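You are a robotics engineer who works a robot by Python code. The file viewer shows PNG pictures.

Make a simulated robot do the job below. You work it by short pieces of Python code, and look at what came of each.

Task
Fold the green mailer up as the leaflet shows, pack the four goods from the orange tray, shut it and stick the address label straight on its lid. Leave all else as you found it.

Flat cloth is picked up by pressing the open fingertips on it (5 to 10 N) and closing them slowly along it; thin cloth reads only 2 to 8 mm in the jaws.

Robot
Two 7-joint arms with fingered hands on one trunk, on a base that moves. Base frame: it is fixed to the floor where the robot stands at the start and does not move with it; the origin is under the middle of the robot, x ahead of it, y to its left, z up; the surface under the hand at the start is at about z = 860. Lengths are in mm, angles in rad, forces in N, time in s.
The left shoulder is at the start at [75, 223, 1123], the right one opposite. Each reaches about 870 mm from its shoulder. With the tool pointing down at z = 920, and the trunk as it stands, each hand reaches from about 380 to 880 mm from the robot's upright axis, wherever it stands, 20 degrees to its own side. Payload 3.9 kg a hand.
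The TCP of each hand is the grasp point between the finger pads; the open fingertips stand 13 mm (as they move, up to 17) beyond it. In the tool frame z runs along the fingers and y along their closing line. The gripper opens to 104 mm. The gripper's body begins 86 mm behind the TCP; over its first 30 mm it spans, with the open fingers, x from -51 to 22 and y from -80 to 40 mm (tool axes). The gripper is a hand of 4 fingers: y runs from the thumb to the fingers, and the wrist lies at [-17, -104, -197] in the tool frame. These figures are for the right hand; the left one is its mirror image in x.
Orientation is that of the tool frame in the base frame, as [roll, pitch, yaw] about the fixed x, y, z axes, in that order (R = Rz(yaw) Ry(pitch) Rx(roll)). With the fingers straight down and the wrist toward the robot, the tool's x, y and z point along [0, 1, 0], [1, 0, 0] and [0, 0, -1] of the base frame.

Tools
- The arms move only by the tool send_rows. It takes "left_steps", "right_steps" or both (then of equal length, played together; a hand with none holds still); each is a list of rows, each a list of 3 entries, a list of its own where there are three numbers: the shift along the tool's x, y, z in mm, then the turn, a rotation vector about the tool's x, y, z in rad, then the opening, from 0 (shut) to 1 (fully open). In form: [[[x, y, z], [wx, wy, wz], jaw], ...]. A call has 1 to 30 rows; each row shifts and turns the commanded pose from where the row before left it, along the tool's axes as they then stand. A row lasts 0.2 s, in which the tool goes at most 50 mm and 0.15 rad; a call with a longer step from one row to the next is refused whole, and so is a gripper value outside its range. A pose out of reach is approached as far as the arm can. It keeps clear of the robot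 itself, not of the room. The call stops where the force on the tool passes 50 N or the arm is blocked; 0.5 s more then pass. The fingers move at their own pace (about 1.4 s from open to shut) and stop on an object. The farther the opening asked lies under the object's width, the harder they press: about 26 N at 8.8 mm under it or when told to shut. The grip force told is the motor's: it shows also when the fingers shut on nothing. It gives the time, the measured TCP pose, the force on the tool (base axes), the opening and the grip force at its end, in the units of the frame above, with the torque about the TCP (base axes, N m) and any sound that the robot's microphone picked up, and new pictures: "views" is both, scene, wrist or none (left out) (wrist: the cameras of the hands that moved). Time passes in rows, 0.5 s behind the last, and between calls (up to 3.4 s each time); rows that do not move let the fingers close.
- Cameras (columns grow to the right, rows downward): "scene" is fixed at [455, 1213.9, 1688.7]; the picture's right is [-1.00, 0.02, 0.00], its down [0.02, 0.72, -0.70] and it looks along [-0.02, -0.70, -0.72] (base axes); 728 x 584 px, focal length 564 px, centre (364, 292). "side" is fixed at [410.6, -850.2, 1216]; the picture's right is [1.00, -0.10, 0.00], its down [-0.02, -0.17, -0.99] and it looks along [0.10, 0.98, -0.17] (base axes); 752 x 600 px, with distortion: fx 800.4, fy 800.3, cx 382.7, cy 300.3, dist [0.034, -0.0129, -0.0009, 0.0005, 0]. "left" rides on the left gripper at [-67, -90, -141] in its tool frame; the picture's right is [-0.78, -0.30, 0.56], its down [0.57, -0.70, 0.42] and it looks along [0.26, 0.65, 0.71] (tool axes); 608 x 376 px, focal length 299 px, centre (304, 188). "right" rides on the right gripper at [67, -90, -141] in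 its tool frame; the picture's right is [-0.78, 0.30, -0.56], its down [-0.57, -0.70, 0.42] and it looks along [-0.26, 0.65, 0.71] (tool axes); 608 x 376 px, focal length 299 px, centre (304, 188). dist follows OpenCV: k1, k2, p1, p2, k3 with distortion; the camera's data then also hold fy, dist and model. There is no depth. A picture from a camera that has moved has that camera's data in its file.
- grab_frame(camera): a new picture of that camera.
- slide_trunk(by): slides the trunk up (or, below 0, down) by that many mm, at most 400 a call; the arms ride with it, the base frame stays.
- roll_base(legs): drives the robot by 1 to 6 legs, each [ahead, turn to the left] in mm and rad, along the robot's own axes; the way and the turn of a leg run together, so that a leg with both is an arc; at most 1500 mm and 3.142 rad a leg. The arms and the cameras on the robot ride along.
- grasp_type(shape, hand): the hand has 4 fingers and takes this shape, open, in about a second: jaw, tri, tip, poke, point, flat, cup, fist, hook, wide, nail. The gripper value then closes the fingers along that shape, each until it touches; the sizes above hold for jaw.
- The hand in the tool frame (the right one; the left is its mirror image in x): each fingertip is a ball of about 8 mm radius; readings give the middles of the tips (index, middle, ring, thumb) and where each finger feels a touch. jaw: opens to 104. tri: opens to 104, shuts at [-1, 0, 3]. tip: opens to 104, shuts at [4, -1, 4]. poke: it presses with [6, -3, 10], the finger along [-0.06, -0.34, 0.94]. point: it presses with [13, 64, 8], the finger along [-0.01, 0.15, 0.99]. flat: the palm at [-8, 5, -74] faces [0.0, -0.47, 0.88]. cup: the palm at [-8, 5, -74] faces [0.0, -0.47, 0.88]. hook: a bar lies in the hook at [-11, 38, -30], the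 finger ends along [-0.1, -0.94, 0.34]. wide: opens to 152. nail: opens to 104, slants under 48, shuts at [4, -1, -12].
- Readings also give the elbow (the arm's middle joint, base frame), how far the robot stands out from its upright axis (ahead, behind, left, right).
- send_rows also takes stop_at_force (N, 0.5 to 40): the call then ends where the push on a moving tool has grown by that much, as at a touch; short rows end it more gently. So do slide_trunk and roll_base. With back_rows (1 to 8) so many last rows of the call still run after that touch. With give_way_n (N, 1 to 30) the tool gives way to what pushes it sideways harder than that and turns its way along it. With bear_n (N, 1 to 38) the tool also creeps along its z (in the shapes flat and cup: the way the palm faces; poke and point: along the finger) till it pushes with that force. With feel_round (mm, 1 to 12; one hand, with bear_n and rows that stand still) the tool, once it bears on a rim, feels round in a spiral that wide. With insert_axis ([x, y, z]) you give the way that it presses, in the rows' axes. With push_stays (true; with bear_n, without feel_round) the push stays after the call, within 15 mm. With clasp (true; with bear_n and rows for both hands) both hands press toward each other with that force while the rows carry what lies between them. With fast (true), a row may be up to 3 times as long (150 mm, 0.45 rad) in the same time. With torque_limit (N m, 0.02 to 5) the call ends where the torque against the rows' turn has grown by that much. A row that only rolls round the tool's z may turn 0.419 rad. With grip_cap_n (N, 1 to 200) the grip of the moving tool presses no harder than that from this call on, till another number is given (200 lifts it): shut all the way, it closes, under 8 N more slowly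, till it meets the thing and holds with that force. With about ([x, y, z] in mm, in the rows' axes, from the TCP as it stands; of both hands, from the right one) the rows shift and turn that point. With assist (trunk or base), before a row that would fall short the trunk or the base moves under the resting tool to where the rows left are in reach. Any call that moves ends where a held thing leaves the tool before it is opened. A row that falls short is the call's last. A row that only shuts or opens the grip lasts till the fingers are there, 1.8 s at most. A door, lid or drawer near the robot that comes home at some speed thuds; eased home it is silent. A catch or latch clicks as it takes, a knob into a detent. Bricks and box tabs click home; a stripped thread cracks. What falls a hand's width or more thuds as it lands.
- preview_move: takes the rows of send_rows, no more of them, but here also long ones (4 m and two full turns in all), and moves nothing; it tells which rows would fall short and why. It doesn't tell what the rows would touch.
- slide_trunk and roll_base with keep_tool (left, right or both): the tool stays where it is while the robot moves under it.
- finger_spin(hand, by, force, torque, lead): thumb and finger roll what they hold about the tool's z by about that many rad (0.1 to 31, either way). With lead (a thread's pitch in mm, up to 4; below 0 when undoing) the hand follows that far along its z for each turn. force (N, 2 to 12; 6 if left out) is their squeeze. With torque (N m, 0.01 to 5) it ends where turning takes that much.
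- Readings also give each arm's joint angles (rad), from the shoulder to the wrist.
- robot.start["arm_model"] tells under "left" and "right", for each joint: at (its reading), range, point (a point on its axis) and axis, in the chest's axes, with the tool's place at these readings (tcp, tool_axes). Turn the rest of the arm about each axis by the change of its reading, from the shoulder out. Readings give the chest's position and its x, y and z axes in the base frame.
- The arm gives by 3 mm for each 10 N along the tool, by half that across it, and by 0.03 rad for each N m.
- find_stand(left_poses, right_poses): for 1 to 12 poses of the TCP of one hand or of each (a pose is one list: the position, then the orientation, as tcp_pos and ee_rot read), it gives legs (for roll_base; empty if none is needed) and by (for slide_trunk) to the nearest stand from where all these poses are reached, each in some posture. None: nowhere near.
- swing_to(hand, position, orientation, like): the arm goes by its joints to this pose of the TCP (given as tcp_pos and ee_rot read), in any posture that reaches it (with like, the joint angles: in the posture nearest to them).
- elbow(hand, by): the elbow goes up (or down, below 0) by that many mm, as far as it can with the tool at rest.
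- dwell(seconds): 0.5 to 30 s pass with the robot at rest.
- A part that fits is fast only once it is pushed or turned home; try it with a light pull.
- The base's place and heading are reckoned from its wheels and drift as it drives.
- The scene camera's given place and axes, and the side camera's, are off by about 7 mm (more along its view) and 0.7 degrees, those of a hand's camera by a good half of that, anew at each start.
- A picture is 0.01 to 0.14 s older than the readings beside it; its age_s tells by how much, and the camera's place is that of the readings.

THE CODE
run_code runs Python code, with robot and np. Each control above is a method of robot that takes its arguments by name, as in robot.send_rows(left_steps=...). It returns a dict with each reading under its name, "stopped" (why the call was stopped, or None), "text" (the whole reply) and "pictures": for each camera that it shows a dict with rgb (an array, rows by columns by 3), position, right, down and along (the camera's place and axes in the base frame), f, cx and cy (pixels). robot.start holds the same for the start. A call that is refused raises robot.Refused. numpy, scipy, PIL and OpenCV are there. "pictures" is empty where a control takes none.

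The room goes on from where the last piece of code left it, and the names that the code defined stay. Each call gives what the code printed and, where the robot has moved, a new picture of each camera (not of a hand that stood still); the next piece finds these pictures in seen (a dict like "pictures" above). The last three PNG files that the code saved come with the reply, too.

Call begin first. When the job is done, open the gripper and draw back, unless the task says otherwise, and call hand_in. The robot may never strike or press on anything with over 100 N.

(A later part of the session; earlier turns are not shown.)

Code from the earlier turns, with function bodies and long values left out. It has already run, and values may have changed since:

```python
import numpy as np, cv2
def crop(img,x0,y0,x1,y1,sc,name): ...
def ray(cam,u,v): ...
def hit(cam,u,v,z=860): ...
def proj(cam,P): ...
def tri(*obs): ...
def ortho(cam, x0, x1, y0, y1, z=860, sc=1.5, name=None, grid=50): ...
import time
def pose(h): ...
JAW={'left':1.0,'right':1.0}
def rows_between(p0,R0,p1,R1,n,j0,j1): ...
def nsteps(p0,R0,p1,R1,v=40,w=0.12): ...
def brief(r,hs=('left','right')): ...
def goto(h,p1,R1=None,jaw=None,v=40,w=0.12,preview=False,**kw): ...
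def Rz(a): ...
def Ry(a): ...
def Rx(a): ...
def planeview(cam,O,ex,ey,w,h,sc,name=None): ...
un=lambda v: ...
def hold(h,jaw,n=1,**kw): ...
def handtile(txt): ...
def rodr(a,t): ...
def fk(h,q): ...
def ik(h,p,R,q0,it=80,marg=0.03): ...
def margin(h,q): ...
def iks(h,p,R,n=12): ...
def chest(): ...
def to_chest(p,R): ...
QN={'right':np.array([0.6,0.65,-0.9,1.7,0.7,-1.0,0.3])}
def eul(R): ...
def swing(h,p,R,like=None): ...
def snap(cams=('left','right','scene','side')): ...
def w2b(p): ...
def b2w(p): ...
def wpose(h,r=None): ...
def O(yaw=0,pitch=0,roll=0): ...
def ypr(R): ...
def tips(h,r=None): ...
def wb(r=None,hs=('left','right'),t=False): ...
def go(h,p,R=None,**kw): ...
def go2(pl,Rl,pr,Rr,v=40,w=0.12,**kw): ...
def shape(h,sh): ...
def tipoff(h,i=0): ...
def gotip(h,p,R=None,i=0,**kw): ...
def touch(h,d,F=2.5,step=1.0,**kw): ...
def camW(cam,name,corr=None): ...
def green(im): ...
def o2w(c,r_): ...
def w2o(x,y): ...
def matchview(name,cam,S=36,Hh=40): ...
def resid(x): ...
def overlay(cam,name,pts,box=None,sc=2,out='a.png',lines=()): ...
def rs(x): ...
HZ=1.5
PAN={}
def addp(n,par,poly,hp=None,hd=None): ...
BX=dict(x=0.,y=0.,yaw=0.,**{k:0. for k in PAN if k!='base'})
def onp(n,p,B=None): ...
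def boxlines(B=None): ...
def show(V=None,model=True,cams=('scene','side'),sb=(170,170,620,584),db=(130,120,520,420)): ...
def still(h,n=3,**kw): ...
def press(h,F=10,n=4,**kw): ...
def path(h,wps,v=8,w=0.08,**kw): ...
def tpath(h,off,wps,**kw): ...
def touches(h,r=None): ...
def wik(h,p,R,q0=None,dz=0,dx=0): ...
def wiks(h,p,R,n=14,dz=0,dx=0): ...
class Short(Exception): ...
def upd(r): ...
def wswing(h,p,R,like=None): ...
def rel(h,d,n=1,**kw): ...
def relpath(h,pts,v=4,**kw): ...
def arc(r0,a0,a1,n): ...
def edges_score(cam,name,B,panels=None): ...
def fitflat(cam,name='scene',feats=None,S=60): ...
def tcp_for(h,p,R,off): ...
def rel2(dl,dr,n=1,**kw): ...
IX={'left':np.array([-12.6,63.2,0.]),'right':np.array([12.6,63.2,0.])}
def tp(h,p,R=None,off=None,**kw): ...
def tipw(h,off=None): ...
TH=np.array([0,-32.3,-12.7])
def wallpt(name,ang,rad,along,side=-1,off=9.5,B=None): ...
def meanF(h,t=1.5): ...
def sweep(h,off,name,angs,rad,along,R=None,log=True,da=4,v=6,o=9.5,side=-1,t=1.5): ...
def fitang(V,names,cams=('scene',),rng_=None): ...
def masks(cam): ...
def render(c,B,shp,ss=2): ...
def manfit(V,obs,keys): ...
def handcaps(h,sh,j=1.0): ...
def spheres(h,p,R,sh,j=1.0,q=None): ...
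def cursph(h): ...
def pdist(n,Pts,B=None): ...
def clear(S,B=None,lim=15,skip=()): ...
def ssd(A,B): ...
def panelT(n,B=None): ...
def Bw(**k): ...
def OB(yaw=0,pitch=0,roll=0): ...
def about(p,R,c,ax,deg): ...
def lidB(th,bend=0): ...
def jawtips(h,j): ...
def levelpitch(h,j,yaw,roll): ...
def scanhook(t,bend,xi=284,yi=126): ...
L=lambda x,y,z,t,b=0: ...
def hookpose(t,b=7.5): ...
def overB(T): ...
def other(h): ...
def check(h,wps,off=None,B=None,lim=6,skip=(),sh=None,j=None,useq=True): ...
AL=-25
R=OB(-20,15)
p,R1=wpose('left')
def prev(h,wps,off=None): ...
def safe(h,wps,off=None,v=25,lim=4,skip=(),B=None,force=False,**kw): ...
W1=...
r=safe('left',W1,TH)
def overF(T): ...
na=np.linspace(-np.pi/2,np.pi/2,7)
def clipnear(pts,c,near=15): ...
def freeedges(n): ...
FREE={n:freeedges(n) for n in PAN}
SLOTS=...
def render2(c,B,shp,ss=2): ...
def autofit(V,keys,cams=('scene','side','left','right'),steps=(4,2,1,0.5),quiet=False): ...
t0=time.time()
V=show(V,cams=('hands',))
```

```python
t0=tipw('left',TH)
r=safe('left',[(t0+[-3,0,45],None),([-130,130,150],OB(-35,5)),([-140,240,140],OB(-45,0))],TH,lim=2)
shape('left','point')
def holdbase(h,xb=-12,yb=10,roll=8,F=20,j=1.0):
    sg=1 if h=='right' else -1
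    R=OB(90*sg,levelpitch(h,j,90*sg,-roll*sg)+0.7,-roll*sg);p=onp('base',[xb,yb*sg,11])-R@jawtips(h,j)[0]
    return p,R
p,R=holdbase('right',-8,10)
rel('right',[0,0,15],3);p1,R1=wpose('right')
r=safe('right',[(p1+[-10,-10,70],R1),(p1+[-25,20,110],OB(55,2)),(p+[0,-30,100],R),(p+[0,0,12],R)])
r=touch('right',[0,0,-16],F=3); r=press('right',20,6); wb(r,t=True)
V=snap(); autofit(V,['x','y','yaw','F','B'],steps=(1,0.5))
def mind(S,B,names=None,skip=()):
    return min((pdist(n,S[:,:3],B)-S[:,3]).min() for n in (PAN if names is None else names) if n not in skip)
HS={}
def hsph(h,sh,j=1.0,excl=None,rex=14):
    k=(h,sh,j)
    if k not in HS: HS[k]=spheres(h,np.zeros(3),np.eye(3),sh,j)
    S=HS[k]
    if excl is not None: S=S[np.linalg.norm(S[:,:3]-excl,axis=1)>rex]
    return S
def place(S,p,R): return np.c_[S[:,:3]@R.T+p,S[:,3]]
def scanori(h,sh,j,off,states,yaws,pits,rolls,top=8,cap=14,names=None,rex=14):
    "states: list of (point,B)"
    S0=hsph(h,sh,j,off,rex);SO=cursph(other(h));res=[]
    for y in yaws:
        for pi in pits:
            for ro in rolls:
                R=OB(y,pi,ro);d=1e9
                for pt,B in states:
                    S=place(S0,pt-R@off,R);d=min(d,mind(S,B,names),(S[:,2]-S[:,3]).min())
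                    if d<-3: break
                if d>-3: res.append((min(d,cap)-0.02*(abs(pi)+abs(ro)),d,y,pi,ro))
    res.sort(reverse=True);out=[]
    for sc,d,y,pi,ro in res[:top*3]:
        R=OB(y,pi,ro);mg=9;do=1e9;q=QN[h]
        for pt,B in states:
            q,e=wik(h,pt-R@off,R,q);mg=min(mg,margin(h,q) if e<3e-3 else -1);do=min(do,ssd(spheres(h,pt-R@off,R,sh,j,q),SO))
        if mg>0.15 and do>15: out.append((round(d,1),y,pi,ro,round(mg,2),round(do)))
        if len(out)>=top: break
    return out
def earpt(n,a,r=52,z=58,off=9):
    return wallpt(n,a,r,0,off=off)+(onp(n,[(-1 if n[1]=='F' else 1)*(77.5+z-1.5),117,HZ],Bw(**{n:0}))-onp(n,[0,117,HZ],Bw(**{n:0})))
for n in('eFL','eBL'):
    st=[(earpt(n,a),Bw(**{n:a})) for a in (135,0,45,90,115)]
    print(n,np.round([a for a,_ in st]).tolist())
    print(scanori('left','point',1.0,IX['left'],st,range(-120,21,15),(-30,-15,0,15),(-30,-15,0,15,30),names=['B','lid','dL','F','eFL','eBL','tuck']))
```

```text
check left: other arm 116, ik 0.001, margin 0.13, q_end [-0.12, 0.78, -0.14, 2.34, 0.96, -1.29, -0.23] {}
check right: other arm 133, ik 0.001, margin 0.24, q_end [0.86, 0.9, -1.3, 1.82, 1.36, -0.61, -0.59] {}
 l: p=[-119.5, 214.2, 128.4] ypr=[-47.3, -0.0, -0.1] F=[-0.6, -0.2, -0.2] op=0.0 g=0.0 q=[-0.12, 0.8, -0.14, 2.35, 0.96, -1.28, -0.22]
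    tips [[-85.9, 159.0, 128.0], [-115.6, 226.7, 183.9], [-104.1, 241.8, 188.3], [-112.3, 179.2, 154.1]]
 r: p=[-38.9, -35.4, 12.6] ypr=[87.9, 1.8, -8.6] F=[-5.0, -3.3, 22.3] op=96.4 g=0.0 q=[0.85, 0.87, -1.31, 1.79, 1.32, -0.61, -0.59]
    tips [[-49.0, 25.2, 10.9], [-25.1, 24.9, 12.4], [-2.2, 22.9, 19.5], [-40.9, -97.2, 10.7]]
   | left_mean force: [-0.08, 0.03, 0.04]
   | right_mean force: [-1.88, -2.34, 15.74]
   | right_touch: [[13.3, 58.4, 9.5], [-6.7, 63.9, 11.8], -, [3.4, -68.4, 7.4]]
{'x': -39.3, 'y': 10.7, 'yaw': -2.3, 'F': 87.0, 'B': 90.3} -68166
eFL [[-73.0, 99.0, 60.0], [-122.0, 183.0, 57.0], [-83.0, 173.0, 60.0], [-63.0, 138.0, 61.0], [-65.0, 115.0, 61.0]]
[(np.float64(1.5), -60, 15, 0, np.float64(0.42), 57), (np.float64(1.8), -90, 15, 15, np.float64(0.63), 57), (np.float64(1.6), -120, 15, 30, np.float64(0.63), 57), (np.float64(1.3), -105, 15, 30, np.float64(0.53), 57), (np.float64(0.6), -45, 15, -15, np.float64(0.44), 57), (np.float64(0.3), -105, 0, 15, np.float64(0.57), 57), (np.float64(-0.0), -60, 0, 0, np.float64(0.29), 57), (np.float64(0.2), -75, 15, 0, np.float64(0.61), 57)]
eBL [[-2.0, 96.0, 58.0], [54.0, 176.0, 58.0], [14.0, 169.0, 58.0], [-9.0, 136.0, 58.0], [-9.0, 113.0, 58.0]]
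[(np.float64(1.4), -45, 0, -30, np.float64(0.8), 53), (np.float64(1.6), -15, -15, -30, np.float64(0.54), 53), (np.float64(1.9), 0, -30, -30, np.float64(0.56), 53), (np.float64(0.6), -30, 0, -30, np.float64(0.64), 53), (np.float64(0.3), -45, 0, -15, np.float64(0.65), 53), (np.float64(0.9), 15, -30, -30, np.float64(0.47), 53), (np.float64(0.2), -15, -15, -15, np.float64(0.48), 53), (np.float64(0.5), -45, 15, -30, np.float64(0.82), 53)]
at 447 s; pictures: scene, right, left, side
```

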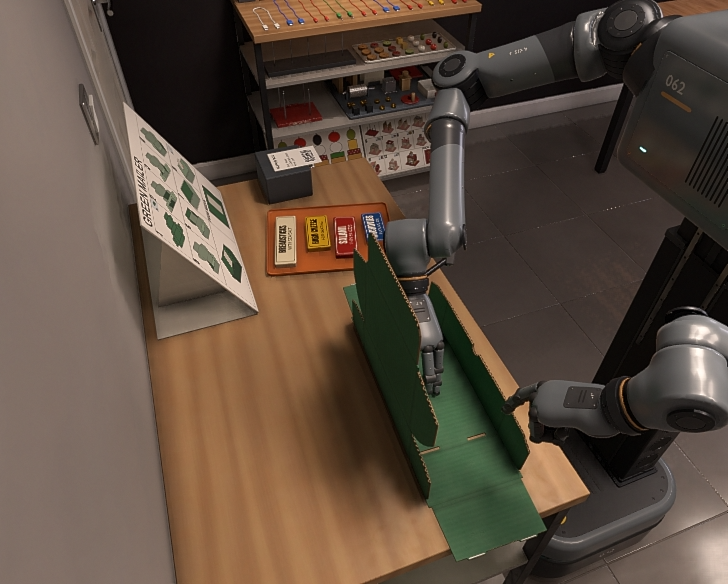

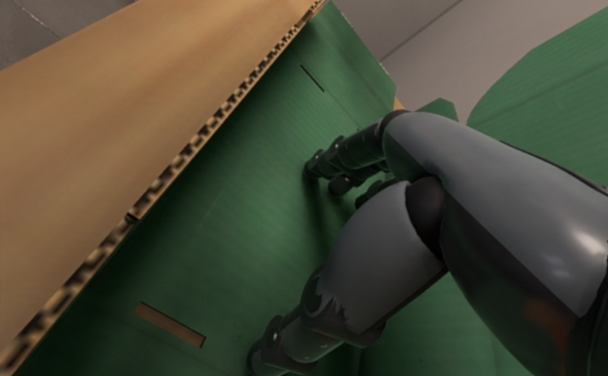

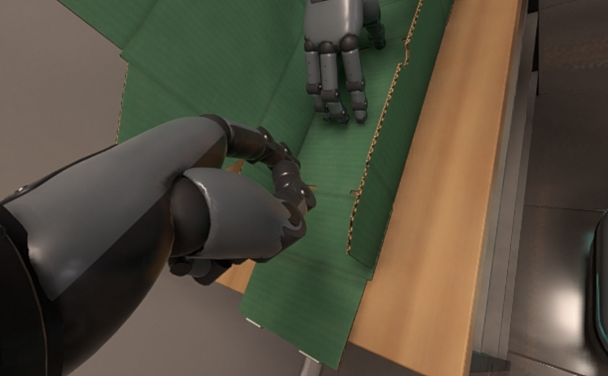

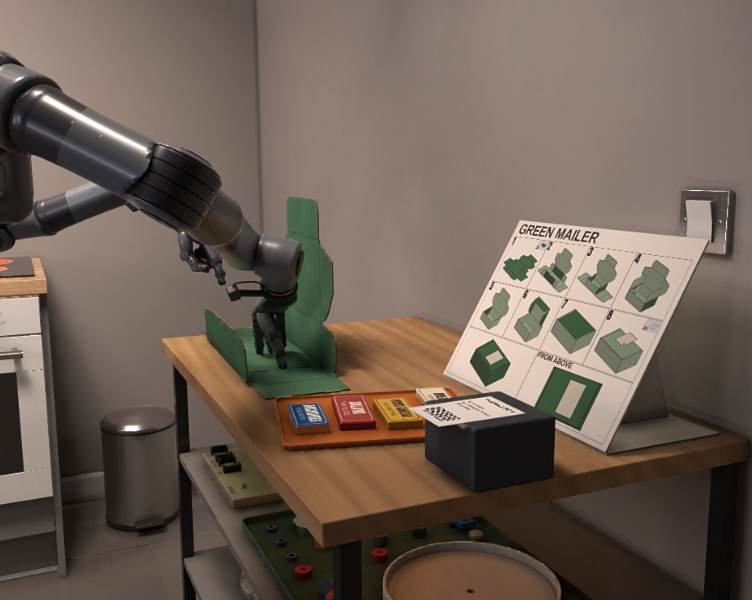

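```python
NM=['B','lid','dL','F','eFL','eBL','tuck']
for n,extra in(('eBL',{}),('eFL',{'eBL':95})):
    st=[(earpt(n,a,55,60),Bw(**{n:a},**extra)) for a in (135,0,45,90,115)]
    print(n,[tuple(float(x) for x in o) for o in scanori('left','point',1.0,IX['left'],st,range(-105,21,15),(-30,-15,0,15),(-30,-15,0,15),names=NM,rex=30)])
```

```text
eBL [(11.7, -30.0, 0.0, -30.0, 0.63, 51.0), (11.2, -30.0, 0.0, -15.0, 0.48, 51.0), (11.6, 0.0, -15.0, -30.0, 0.42, 51.0), (11.2, -45.0, 15.0, -30.0, 0.82, 51.0), (11.2, 15.0, -30.0, -30.0, 0.45, 51.0), (10.6, -15.0, 0.0, -30.0, 0.47, 51.0), (10.2, -15.0, 0.0, -15.0, 0.4, 51.0), (10.4, -45.0, 15.0, -15.0, 0.66, 51.0)]
eFL [(11.5, -105.0, 15.0, 15.0, 0.7, 55.0), (11.1, -90.0, 15.0, 0.0, 0.74, 55.0), (10.9, -75.0, 15.0, 0.0, 0.62, 55.0), (11.2, -60.0, 15.0, -15.0, 0.64, 55.0), (10.5, -90.0, 0.0, 0.0, 0.6, 55.0), (10.3, -75.0, 0.0, 0.0, 0.44, 55.0), (10.2, -60.0, 0.0, -15.0, 0.5, 55.0), (9.5, -105.0, 0.0, 0.0, 0.69, 55.0)]
at 447 s; pictures: none, as the robot has not moved
```

```python
def earpt(n,a,r=55,z=60,off=9):
    B=Bw(**{n:a});g=1 if n[2]=='L' else -1;sx=-1 if n[1]=='F' else 1
    return onp(n,[sx*(77.5+z-1.5),g*(117+r),HZ-off],B)
def bp(x,y,z): return onp('base',[x,y,z])
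def foldear(h,n,T,a0=0,back=80,r_=55,z=60,keys=()):
    r=tpath(h,IX[h],[(earpt(n,a,r_,z),None) for a in list(np.arange(a0,T,7))+[T]],v=8); wb(r,[h]); print(touches(h))
    V1=snap(); B0=dict(BX); BX[n]=T; autofit(V1,['x','y','yaw',n,n[1]],steps=(2,1)); BX[n[1]]=B0[n[1]]
    r=tpath(h,IX[h],[(earpt(n,a,r_,z),None) for a in np.arange(T-8,back-1,-8)],v=10)
    V=snap(); BX[n]=0.78*T-11; autofit(V,['x','y','yaw',n,n[1]]+list(keys),steps=(4,2,1))
    return V
R=OB(-30,0,-20)
r=safe('left',[(bp(0,225,110),R),(bp(40,230,62),R),(bp(96,228,60),R),(earpt('eBL',0,off=15),R)],IX['left'],v=20)
V=foldear('left','eBL',132)
V=show(V,cams=('scene','hands'))
```

```text
check left: other arm 144, ik 0.001, margin 0.21, q_end [0.28, 0.61, -0.21, 1.63, 1.14, -1.21, -0.21] {}
 l: p=[-51.1, 145.6, 56.9] ypr=[-31.4, 0.1, -20.4] F=[2.7, 6.4, -0.1] op=0.0 g=0.1 q=[0.09, 0.56, -0.31, 1.95, 0.93, -1.18, 0.03]
   | left_touch: [[-15.4, 59.4, 2.1], -, -, [-16.1, 34.3, -29.1]]
   | right_touch: [[12.5, 58.9, 8.3], [-7.4, 64.2, 11.8], [-42.9, 56.3, -43.8], [4.4, -68.6, 6.6]]
[[-8.3, 101.7, 60.4], None, None, [-24.5, 123.6, 89.9]]
{'x': -50.3, 'y': -6.3, 'yaw': 2.2, 'eBL': 124.0, 'B': 105.3} -71295
{'x': -68.3, 'y': -15.3, 'yaw': 12.7, 'eBL': 65.0, 'B': 99.3} -77617
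at 462 s; pictures: scene, right, left, side, a.png, c.png
```

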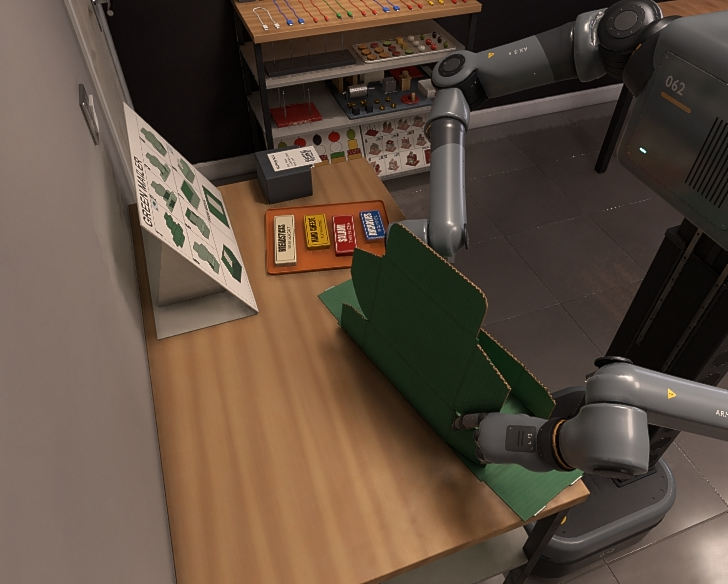

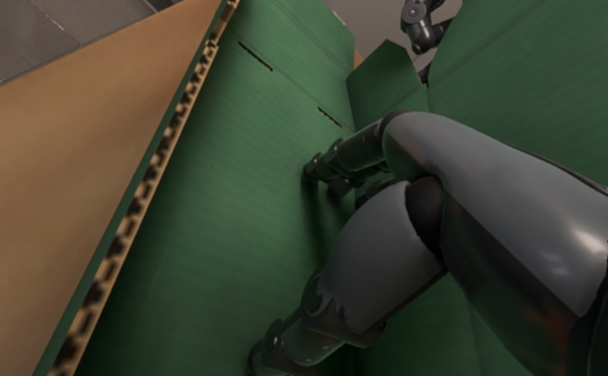

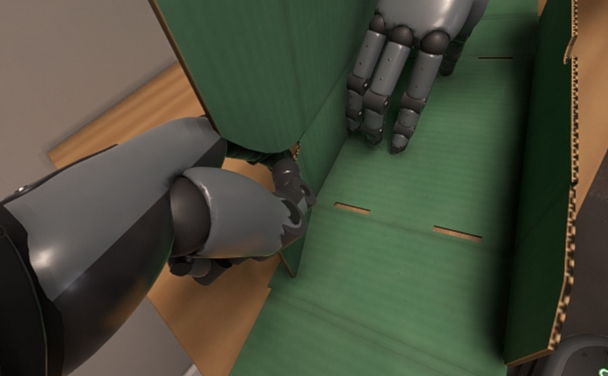

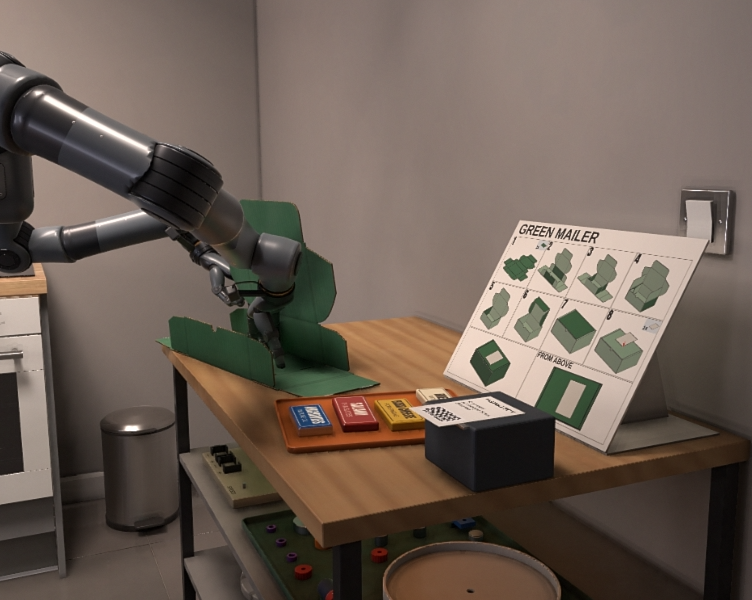

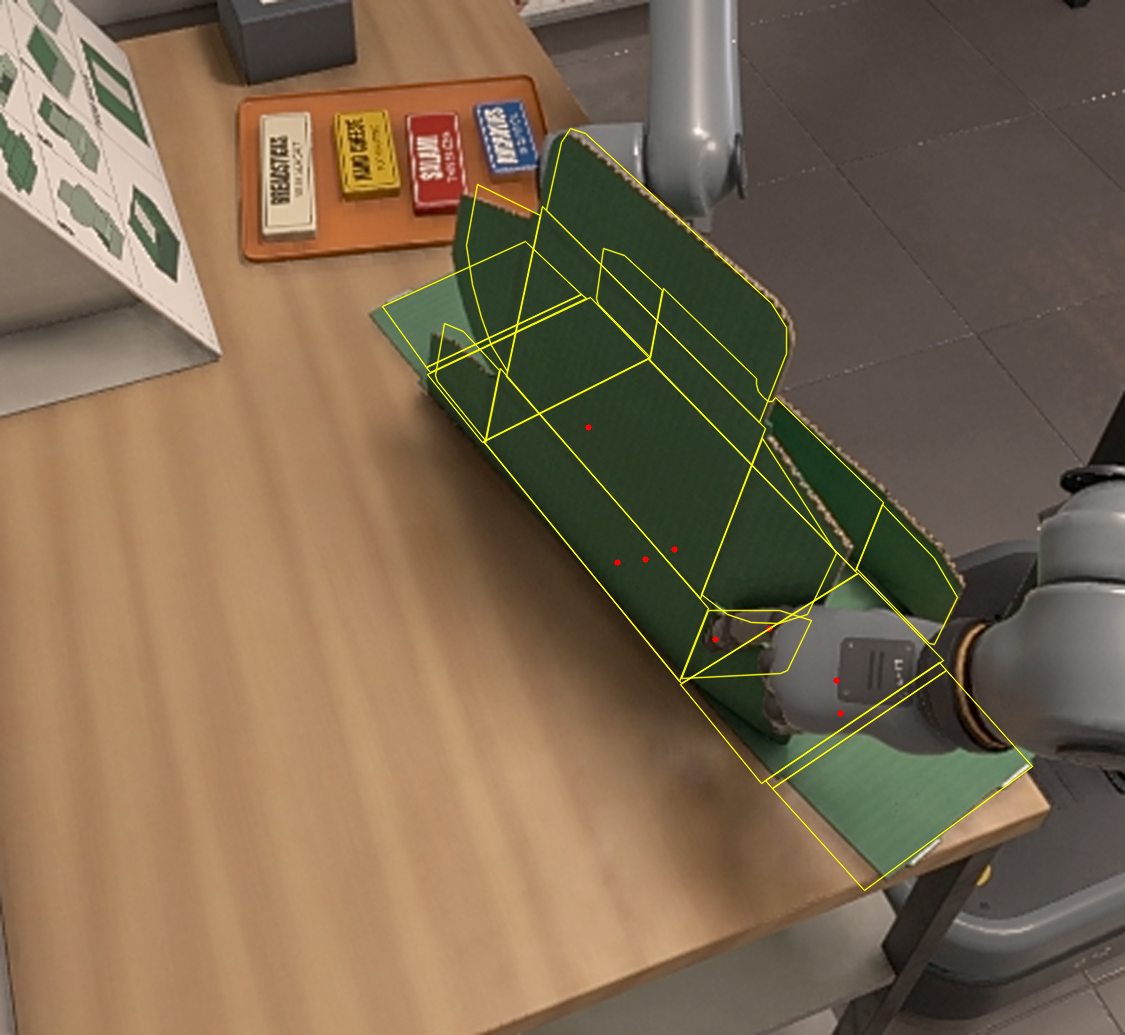

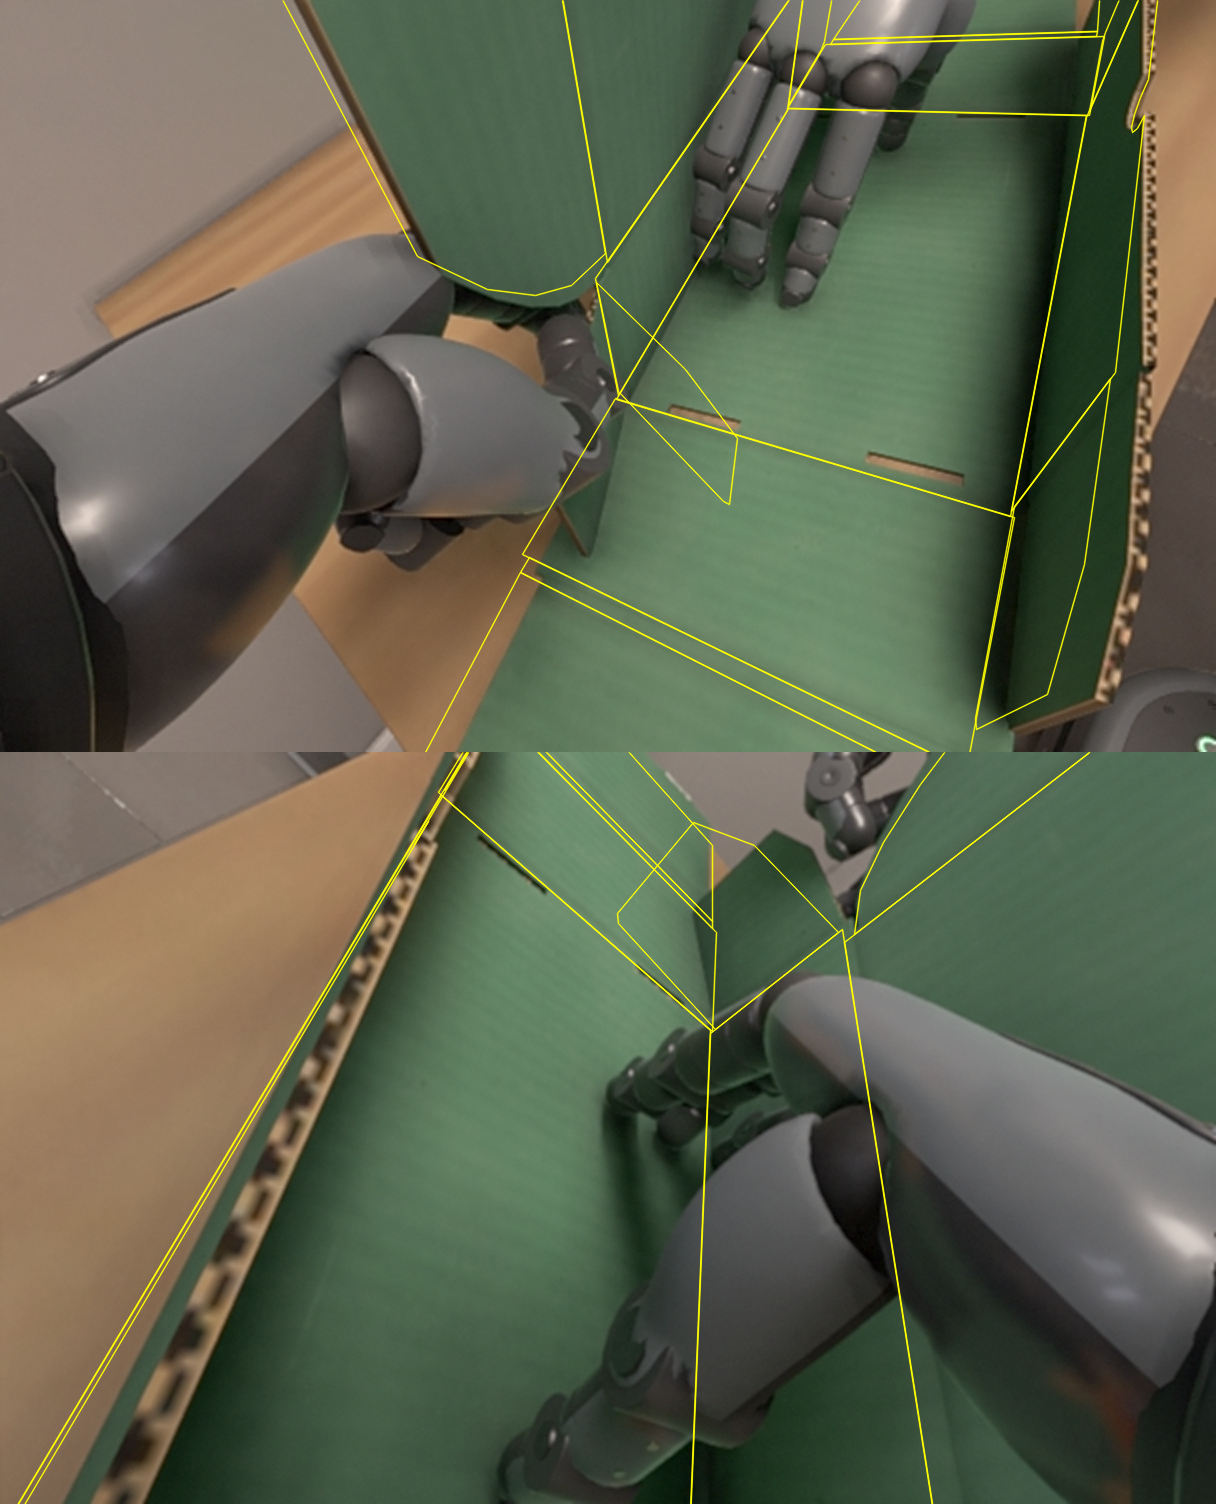

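```python
wb(t=True); print(touches('left'),touches('right'))
BX.update(eBL=20,yaw=15,x=-70)
autofit(V,['x','y','yaw','eBL','B','lid','F','dL','dR'],steps=(4,2,1))
V=show(V,cams=('scene','hands','side'),db=(100,150,500,470))
print(clear(cursph('left'),lim=10),clear(cursph('right'),lim=10))
```

```text
l: p=[-76.6, 166.2, 57.1] ypr=[-31.1, 0.4, -19.9] F=[10.1, 0.4, 1.3] op=95.9 g=0.0 q=[-0.0, 0.59, -0.25, 2.03, 0.95, -1.18, -0.0]
    tips [[-32.0, 125.1, 60.0], [-67.4, 194.9, 105.4], [-60.3, 213.0, 103.3], [-53.9, 144.1, 90.7]]
 r: p=[-44.0, -31.9, 12.7] ypr=[91.2, 1.5, -9.1] F=[-14.5, 0.3, 17.7] op=92.7 g=0.1 q=[0.86, 0.87, -1.31, 1.8, 1.36, -0.62, -0.66]
    tips [[-56.6, 26.1, 8.6], [-33.5, 28.4, 11.5], [-10.7, 29.4, 20.5], [-42.0, -92.7, 11.4]]
   | left_touch: [[-15.9, 58.0, 2.9], -, -, -]
   | right_touch: [[12.6, 57.6, 8.5], [-6.3, 62.1, 11.7], [-41.1, 62.8, -16.5], [3.1, -68.2, 7.6]]
[[-35.3, 122.5, 60.2], None, None, None] [[-56.3, 25.7, 3.8], [-37.2, 30.6, 3.8], [-7.3, 31.0, 37.1], [-44.5, -99.9, 2.9]]
{'x': -68.0, 'y': -14.3, 'yaw': 15.5, 'eBL': 13.0, 'B': 98.3, 'lid': 1.0, 'F': 87.0, 'dL': 2.0, 'dR': -3.0} -87298
{'B': (-1, [-29, 123, 62, 8]), 'eBL': (-3, [-29, 123, 62, 8]), 'dL': (-2, [-56, 185, 144, 17])} {'base': (-2, [-57, 28, 9, 8]), 'B': (-4, [-13, 33, 34, 10]), 'lid': (2, [-26, -9, 100, 17]), 'dR': (6, [-54, -132, 195, 58]), 'table': 1}
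at 462 s; pictures: a.png, b.png, c.png
```

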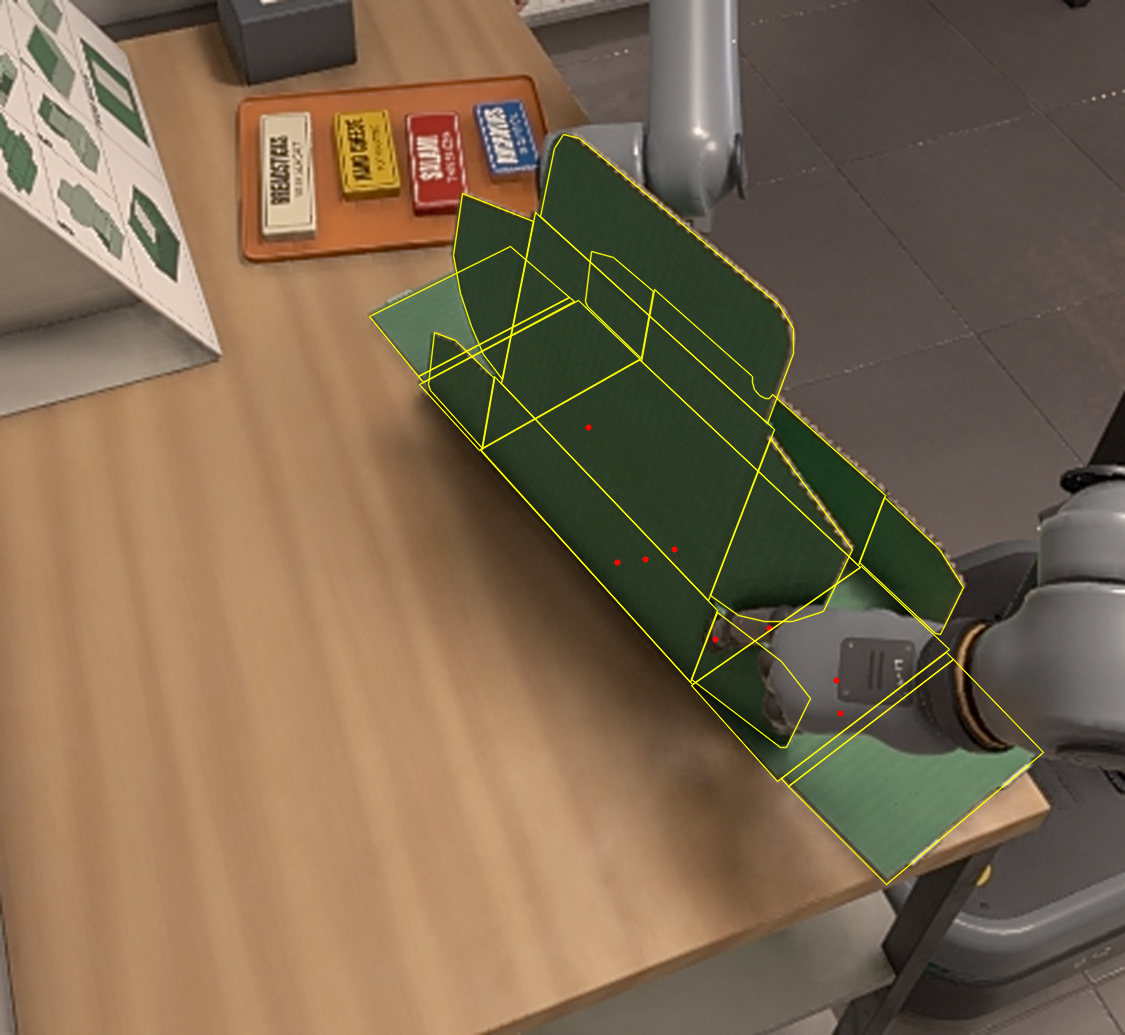

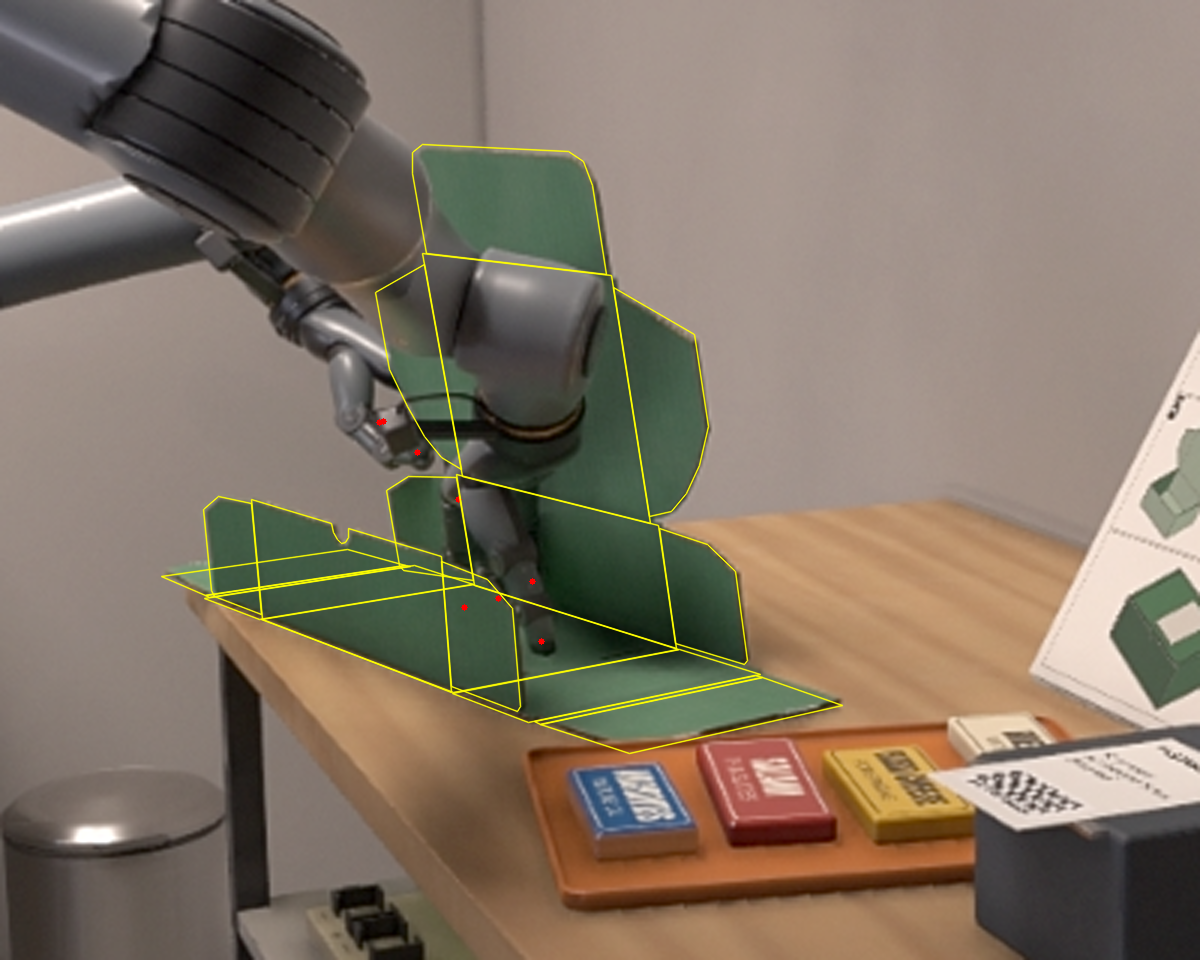

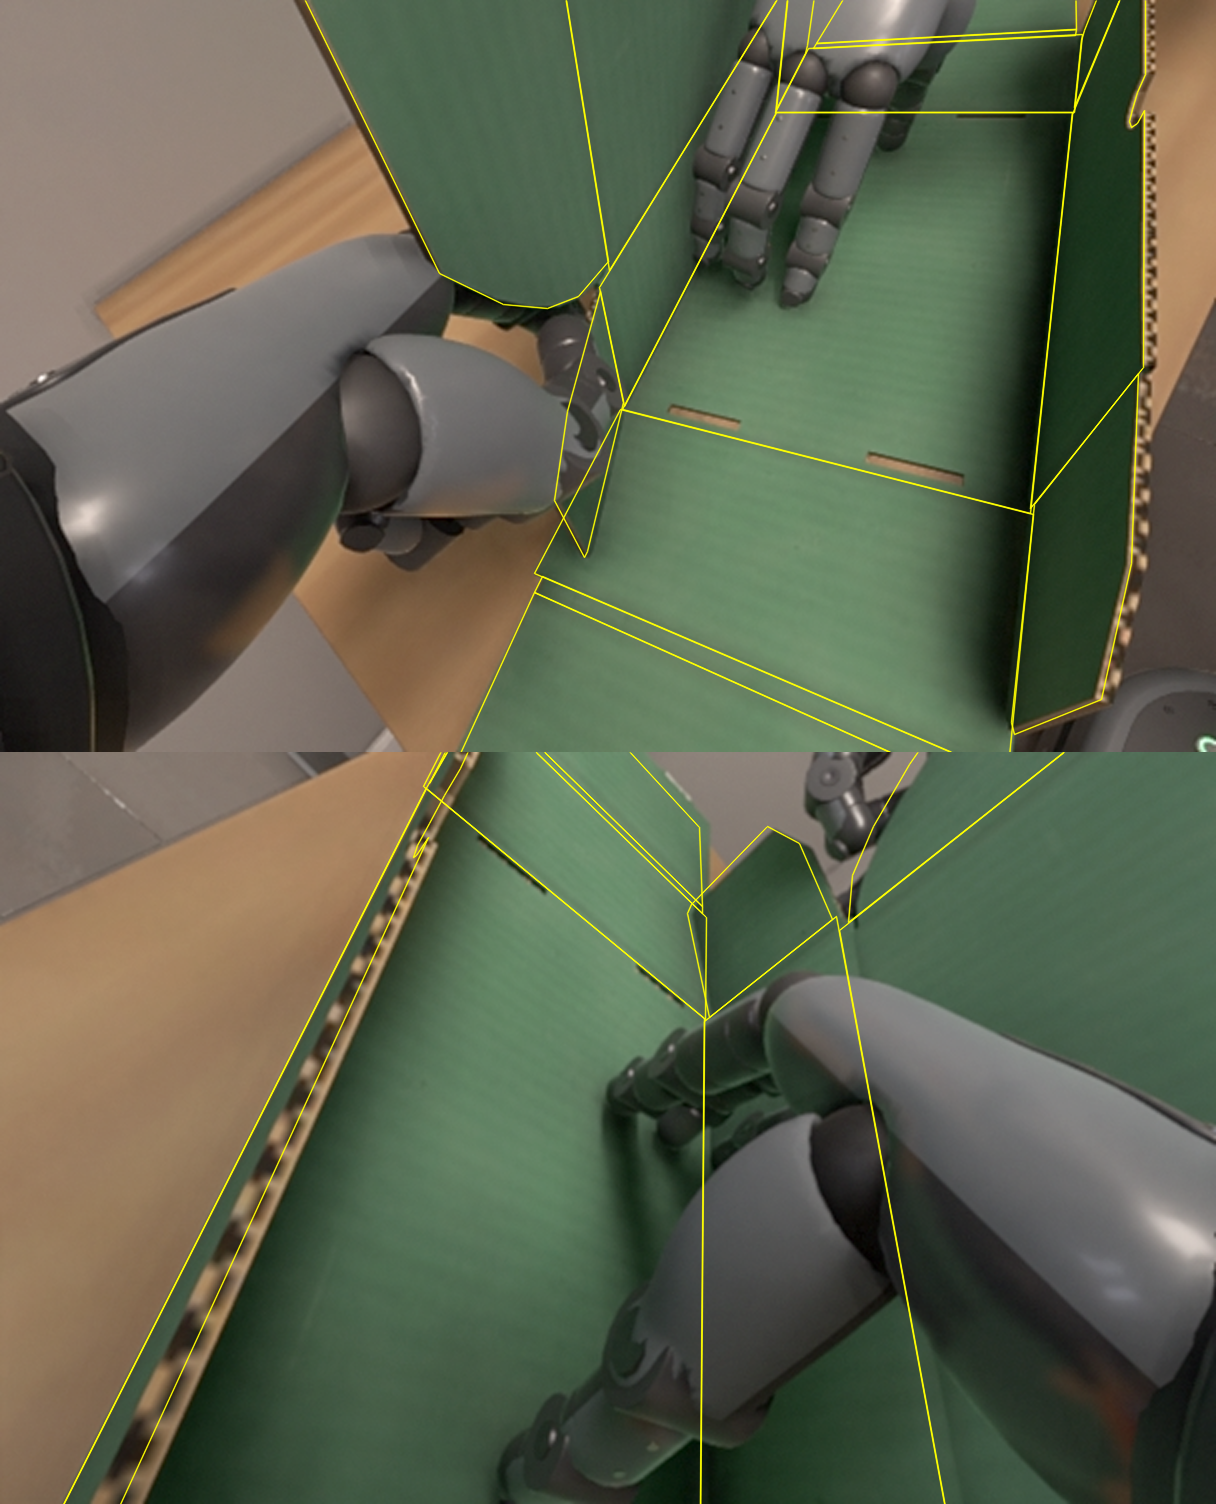

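```python
def tobox(p):
    R,t=panelT('base');return R.T@(np.array(p)-t)
print(tobox(tipw('left')))
t0=tobox(tipw('left'))
W1=[(bp(t0[0]+7,t0[1]+6,60),None),(bp(92,150,60),None),(bp(100,185,60),None),(bp(100,235,62),None)]
check('left',W1,IX['left'],B=Bw(B=91,eBL=5))
r=tpath('left',IX['left'],W1,v=6); wb(r)
V=snap(); BX.update(B=91,eBL=3);autofit(V,['x','y','yaw','eBL','B','lid','F','dL','dR'],steps=(2,1))
print(clear(cursph('left'),lim=15),clear(cursph('right'),lim=15))
```

```text
[ 74.63955751 122.10032506  61.83623531]
check left: other arm 83, ik 0.001, margin 0.50, q_end [-0.07, 0.72, -0.02, 1.93, 1.23, -1.23, -0.25] {'B': (4, 0, [-24, 131, 60, 8]), 'eBL': (-3, 0, [-24, 131, 60, 8]), 'dL': (-7, 0, [-39, 181, 136, 17])}
 l: p=[-84.6, 280.7, 53.5] ypr=[-32.1, 0.1, -20.0] F=[-0.8, -0.4, -0.3] op=95.9 g=0.1 q=[-0.06, 0.73, -0.03, 1.92, 1.24, -1.23, -0.27]
 r: p=[-40.3, -32.0, 13.3] ypr=[88.0, 2.0, -8.3] F=[-5.5, -0.2, 19.8] op=91.4 g=0.1 q=[0.85, 0.87, -1.31, 1.79, 1.34, -0.61, -0.6]
   | right_touch: [[15.2, 55.3, 11.1], -, [-39.2, 63.7, 6.9], [4.1, -68.1, 7.6]]
{'x': -66.0, 'y': -14.3, 'yaw': 15.0, 'eBL': 5.0, 'B': 85.0, 'lid': -3.0, 'F': 87.0, 'dL': -2.0, 'dR': -3.0} -77866
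{} {'base': (-1, [-42, -92, 10, 8]), 'B': (-2, [-3, 27, 17, 8]), 'lid': (14, [-12, 22, 69, 10]), 'table': 2}
at 469 s; pictures: scene, right, left, side
```

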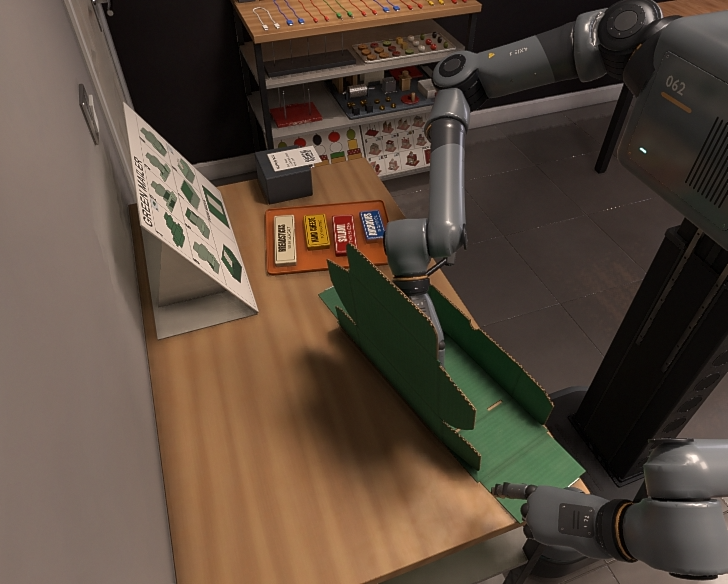

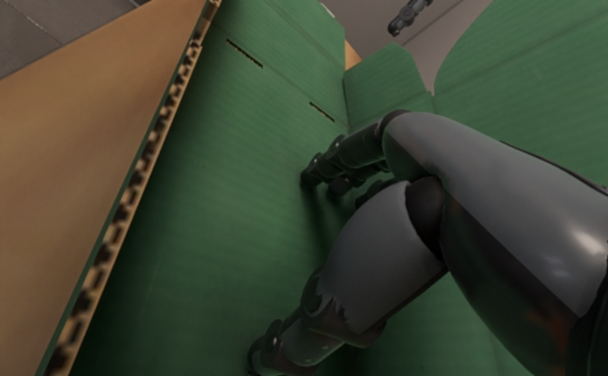

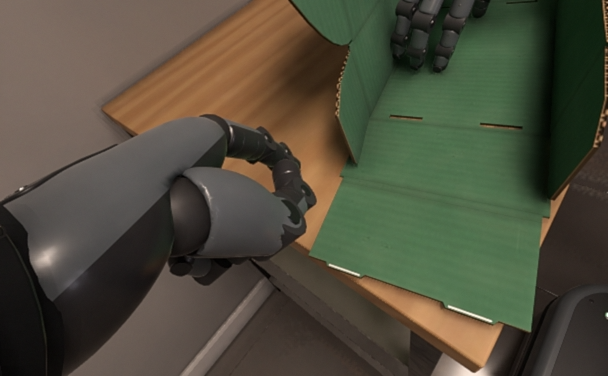

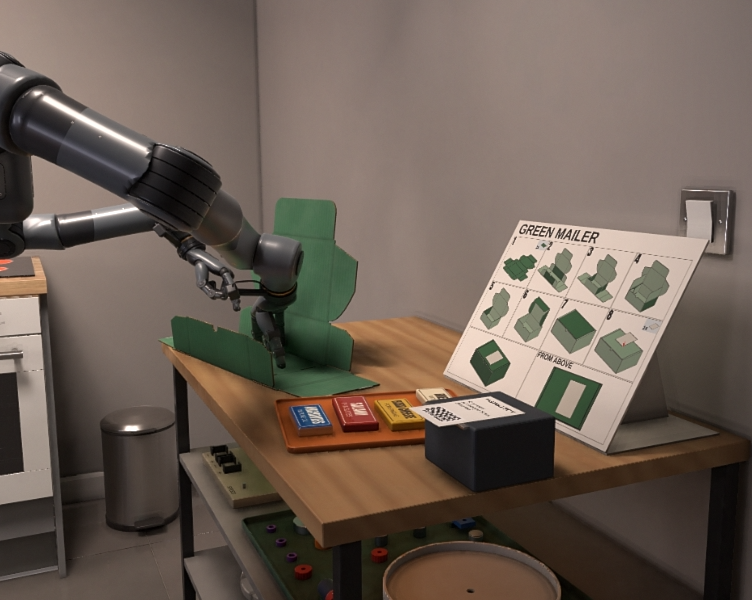

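```python
r=tpath('left',IX['left'],[([-30,300,130],None),([-90,330,150],O(-45,0,0))],v=25)
r=rel('right',[-4,0,12],3); r=rel('right',[-14,-4,30],3)
V=snap(); BX.update(B=89,lid=0,dL=0,dR=0);autofit(V,['x','y','yaw','eBL','B','lid','F'],steps=(2,1))
def pinchF(h,along=-35,rad=52):
    hold(h,0.5,3)
    Rg=OB(0,90-BX['F']);pg=wallpt('F',BX['F'],rad,along,off=0)
    r=safe(h,[(pg-Rg[:,2]*60,Rg),(pg,Rg)],v=15)
    r=path(h,[(wpose(h)[0],None,0.25)]); r=hold(h,0.0,1,grip_cap_n=15); r=still(h,2); wb(r,[h])
def slidebox(h,targets,v=8):
    p,R=wpose(h);R0b,t0b=panelT('base');W=[]
    for x,y,yw in targets:
        R1,t1=panelT('base',Bw(x=x,y=y,yaw=yw));W.append((t1+R1@R0b.T@(p-t0b),R1@R0b.T@R))
    r=path(h,W,v=v,w=0.04); BX.update(x=x,y=y,yaw=yw); wb(r,[h]); return r
def unpinch(h,up=60):
    hold(h,0.5,4,grip_cap_n=200);p,R=wpose(h);return path(h,[(p-R[:,2]*up,R)],v=15)
p1,R1=wpose('right')
r=safe('right',[(p1+[-5,-10,70],R1),(bp(-70,-60,135),OB(35,3)),(bp(-80,-35,125),OB(0,3))])
pinchF('right')
r=slidebox('right',[(BX['x'],20,BX['yaw']),(-15,25,-1)])
V=snap(); autofit(V,['x','y','yaw','eBL','B','F'],steps=(2,1))
```

```text
{'x': -64.0, 'y': -16.3, 'yaw': 14.5, 'eBL': 6.0, 'B': 83.0, 'lid': -4.0, 'F': 87.0} -62259
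check right: other arm 296, ik 0.001, margin 0.06, q_end [0.42, 0.97, -1.11, 2.44, 0.12, -1.35, 1.22] {}
check right: other arm 309, ik 0.000, margin 0.08, q_end [0.34, 0.91, -1.19, 2.27, -0.04, -1.2, 1.25] {}
 r: p=[-132.5, -70.4, 53.5] ypr=[14.6, 3.1, 0.1] F=[-0.1, -0.1, -0.8] op=0.0 g=15.0 q=[0.34, 0.92, -1.19, 2.26, -0.05, -1.19, 1.25]
   | left_mean force: [0.21, 0.01, 0.25]
   | right_mean force: [-0.04, 0.16, -0.06]
   | right_touch: [[8.0, -0.1, 3.2], [-10.9, -1.0, 2.8], [-29.8, -1.0, 0.6], [-0.5, -2.4, 2.1]]
 r: p=[-95.7, -8.0, 52.8] ypr=[-0.9, 3.0, 0.1] F=[-1.0, 0.5, 0.2] op=0.0 g=14.5 q=[0.44, 0.56, -1.2, 2.02, -0.09, -1.49, 1.4]
   | right_touch: [[7.2, -0.5, 4.8], [-10.9, -1.1, 3.9], [-29.8, -0.5, 0.6], [0.1, -3.0, 3.4]]
{'x': -15.0, 'y': 23.0, 'yaw': -3.0, 'eBL': 7.0, 'B': 84.0, 'F': 87.0} -65657
at 492 s; pictures: scene, right, left, side
```

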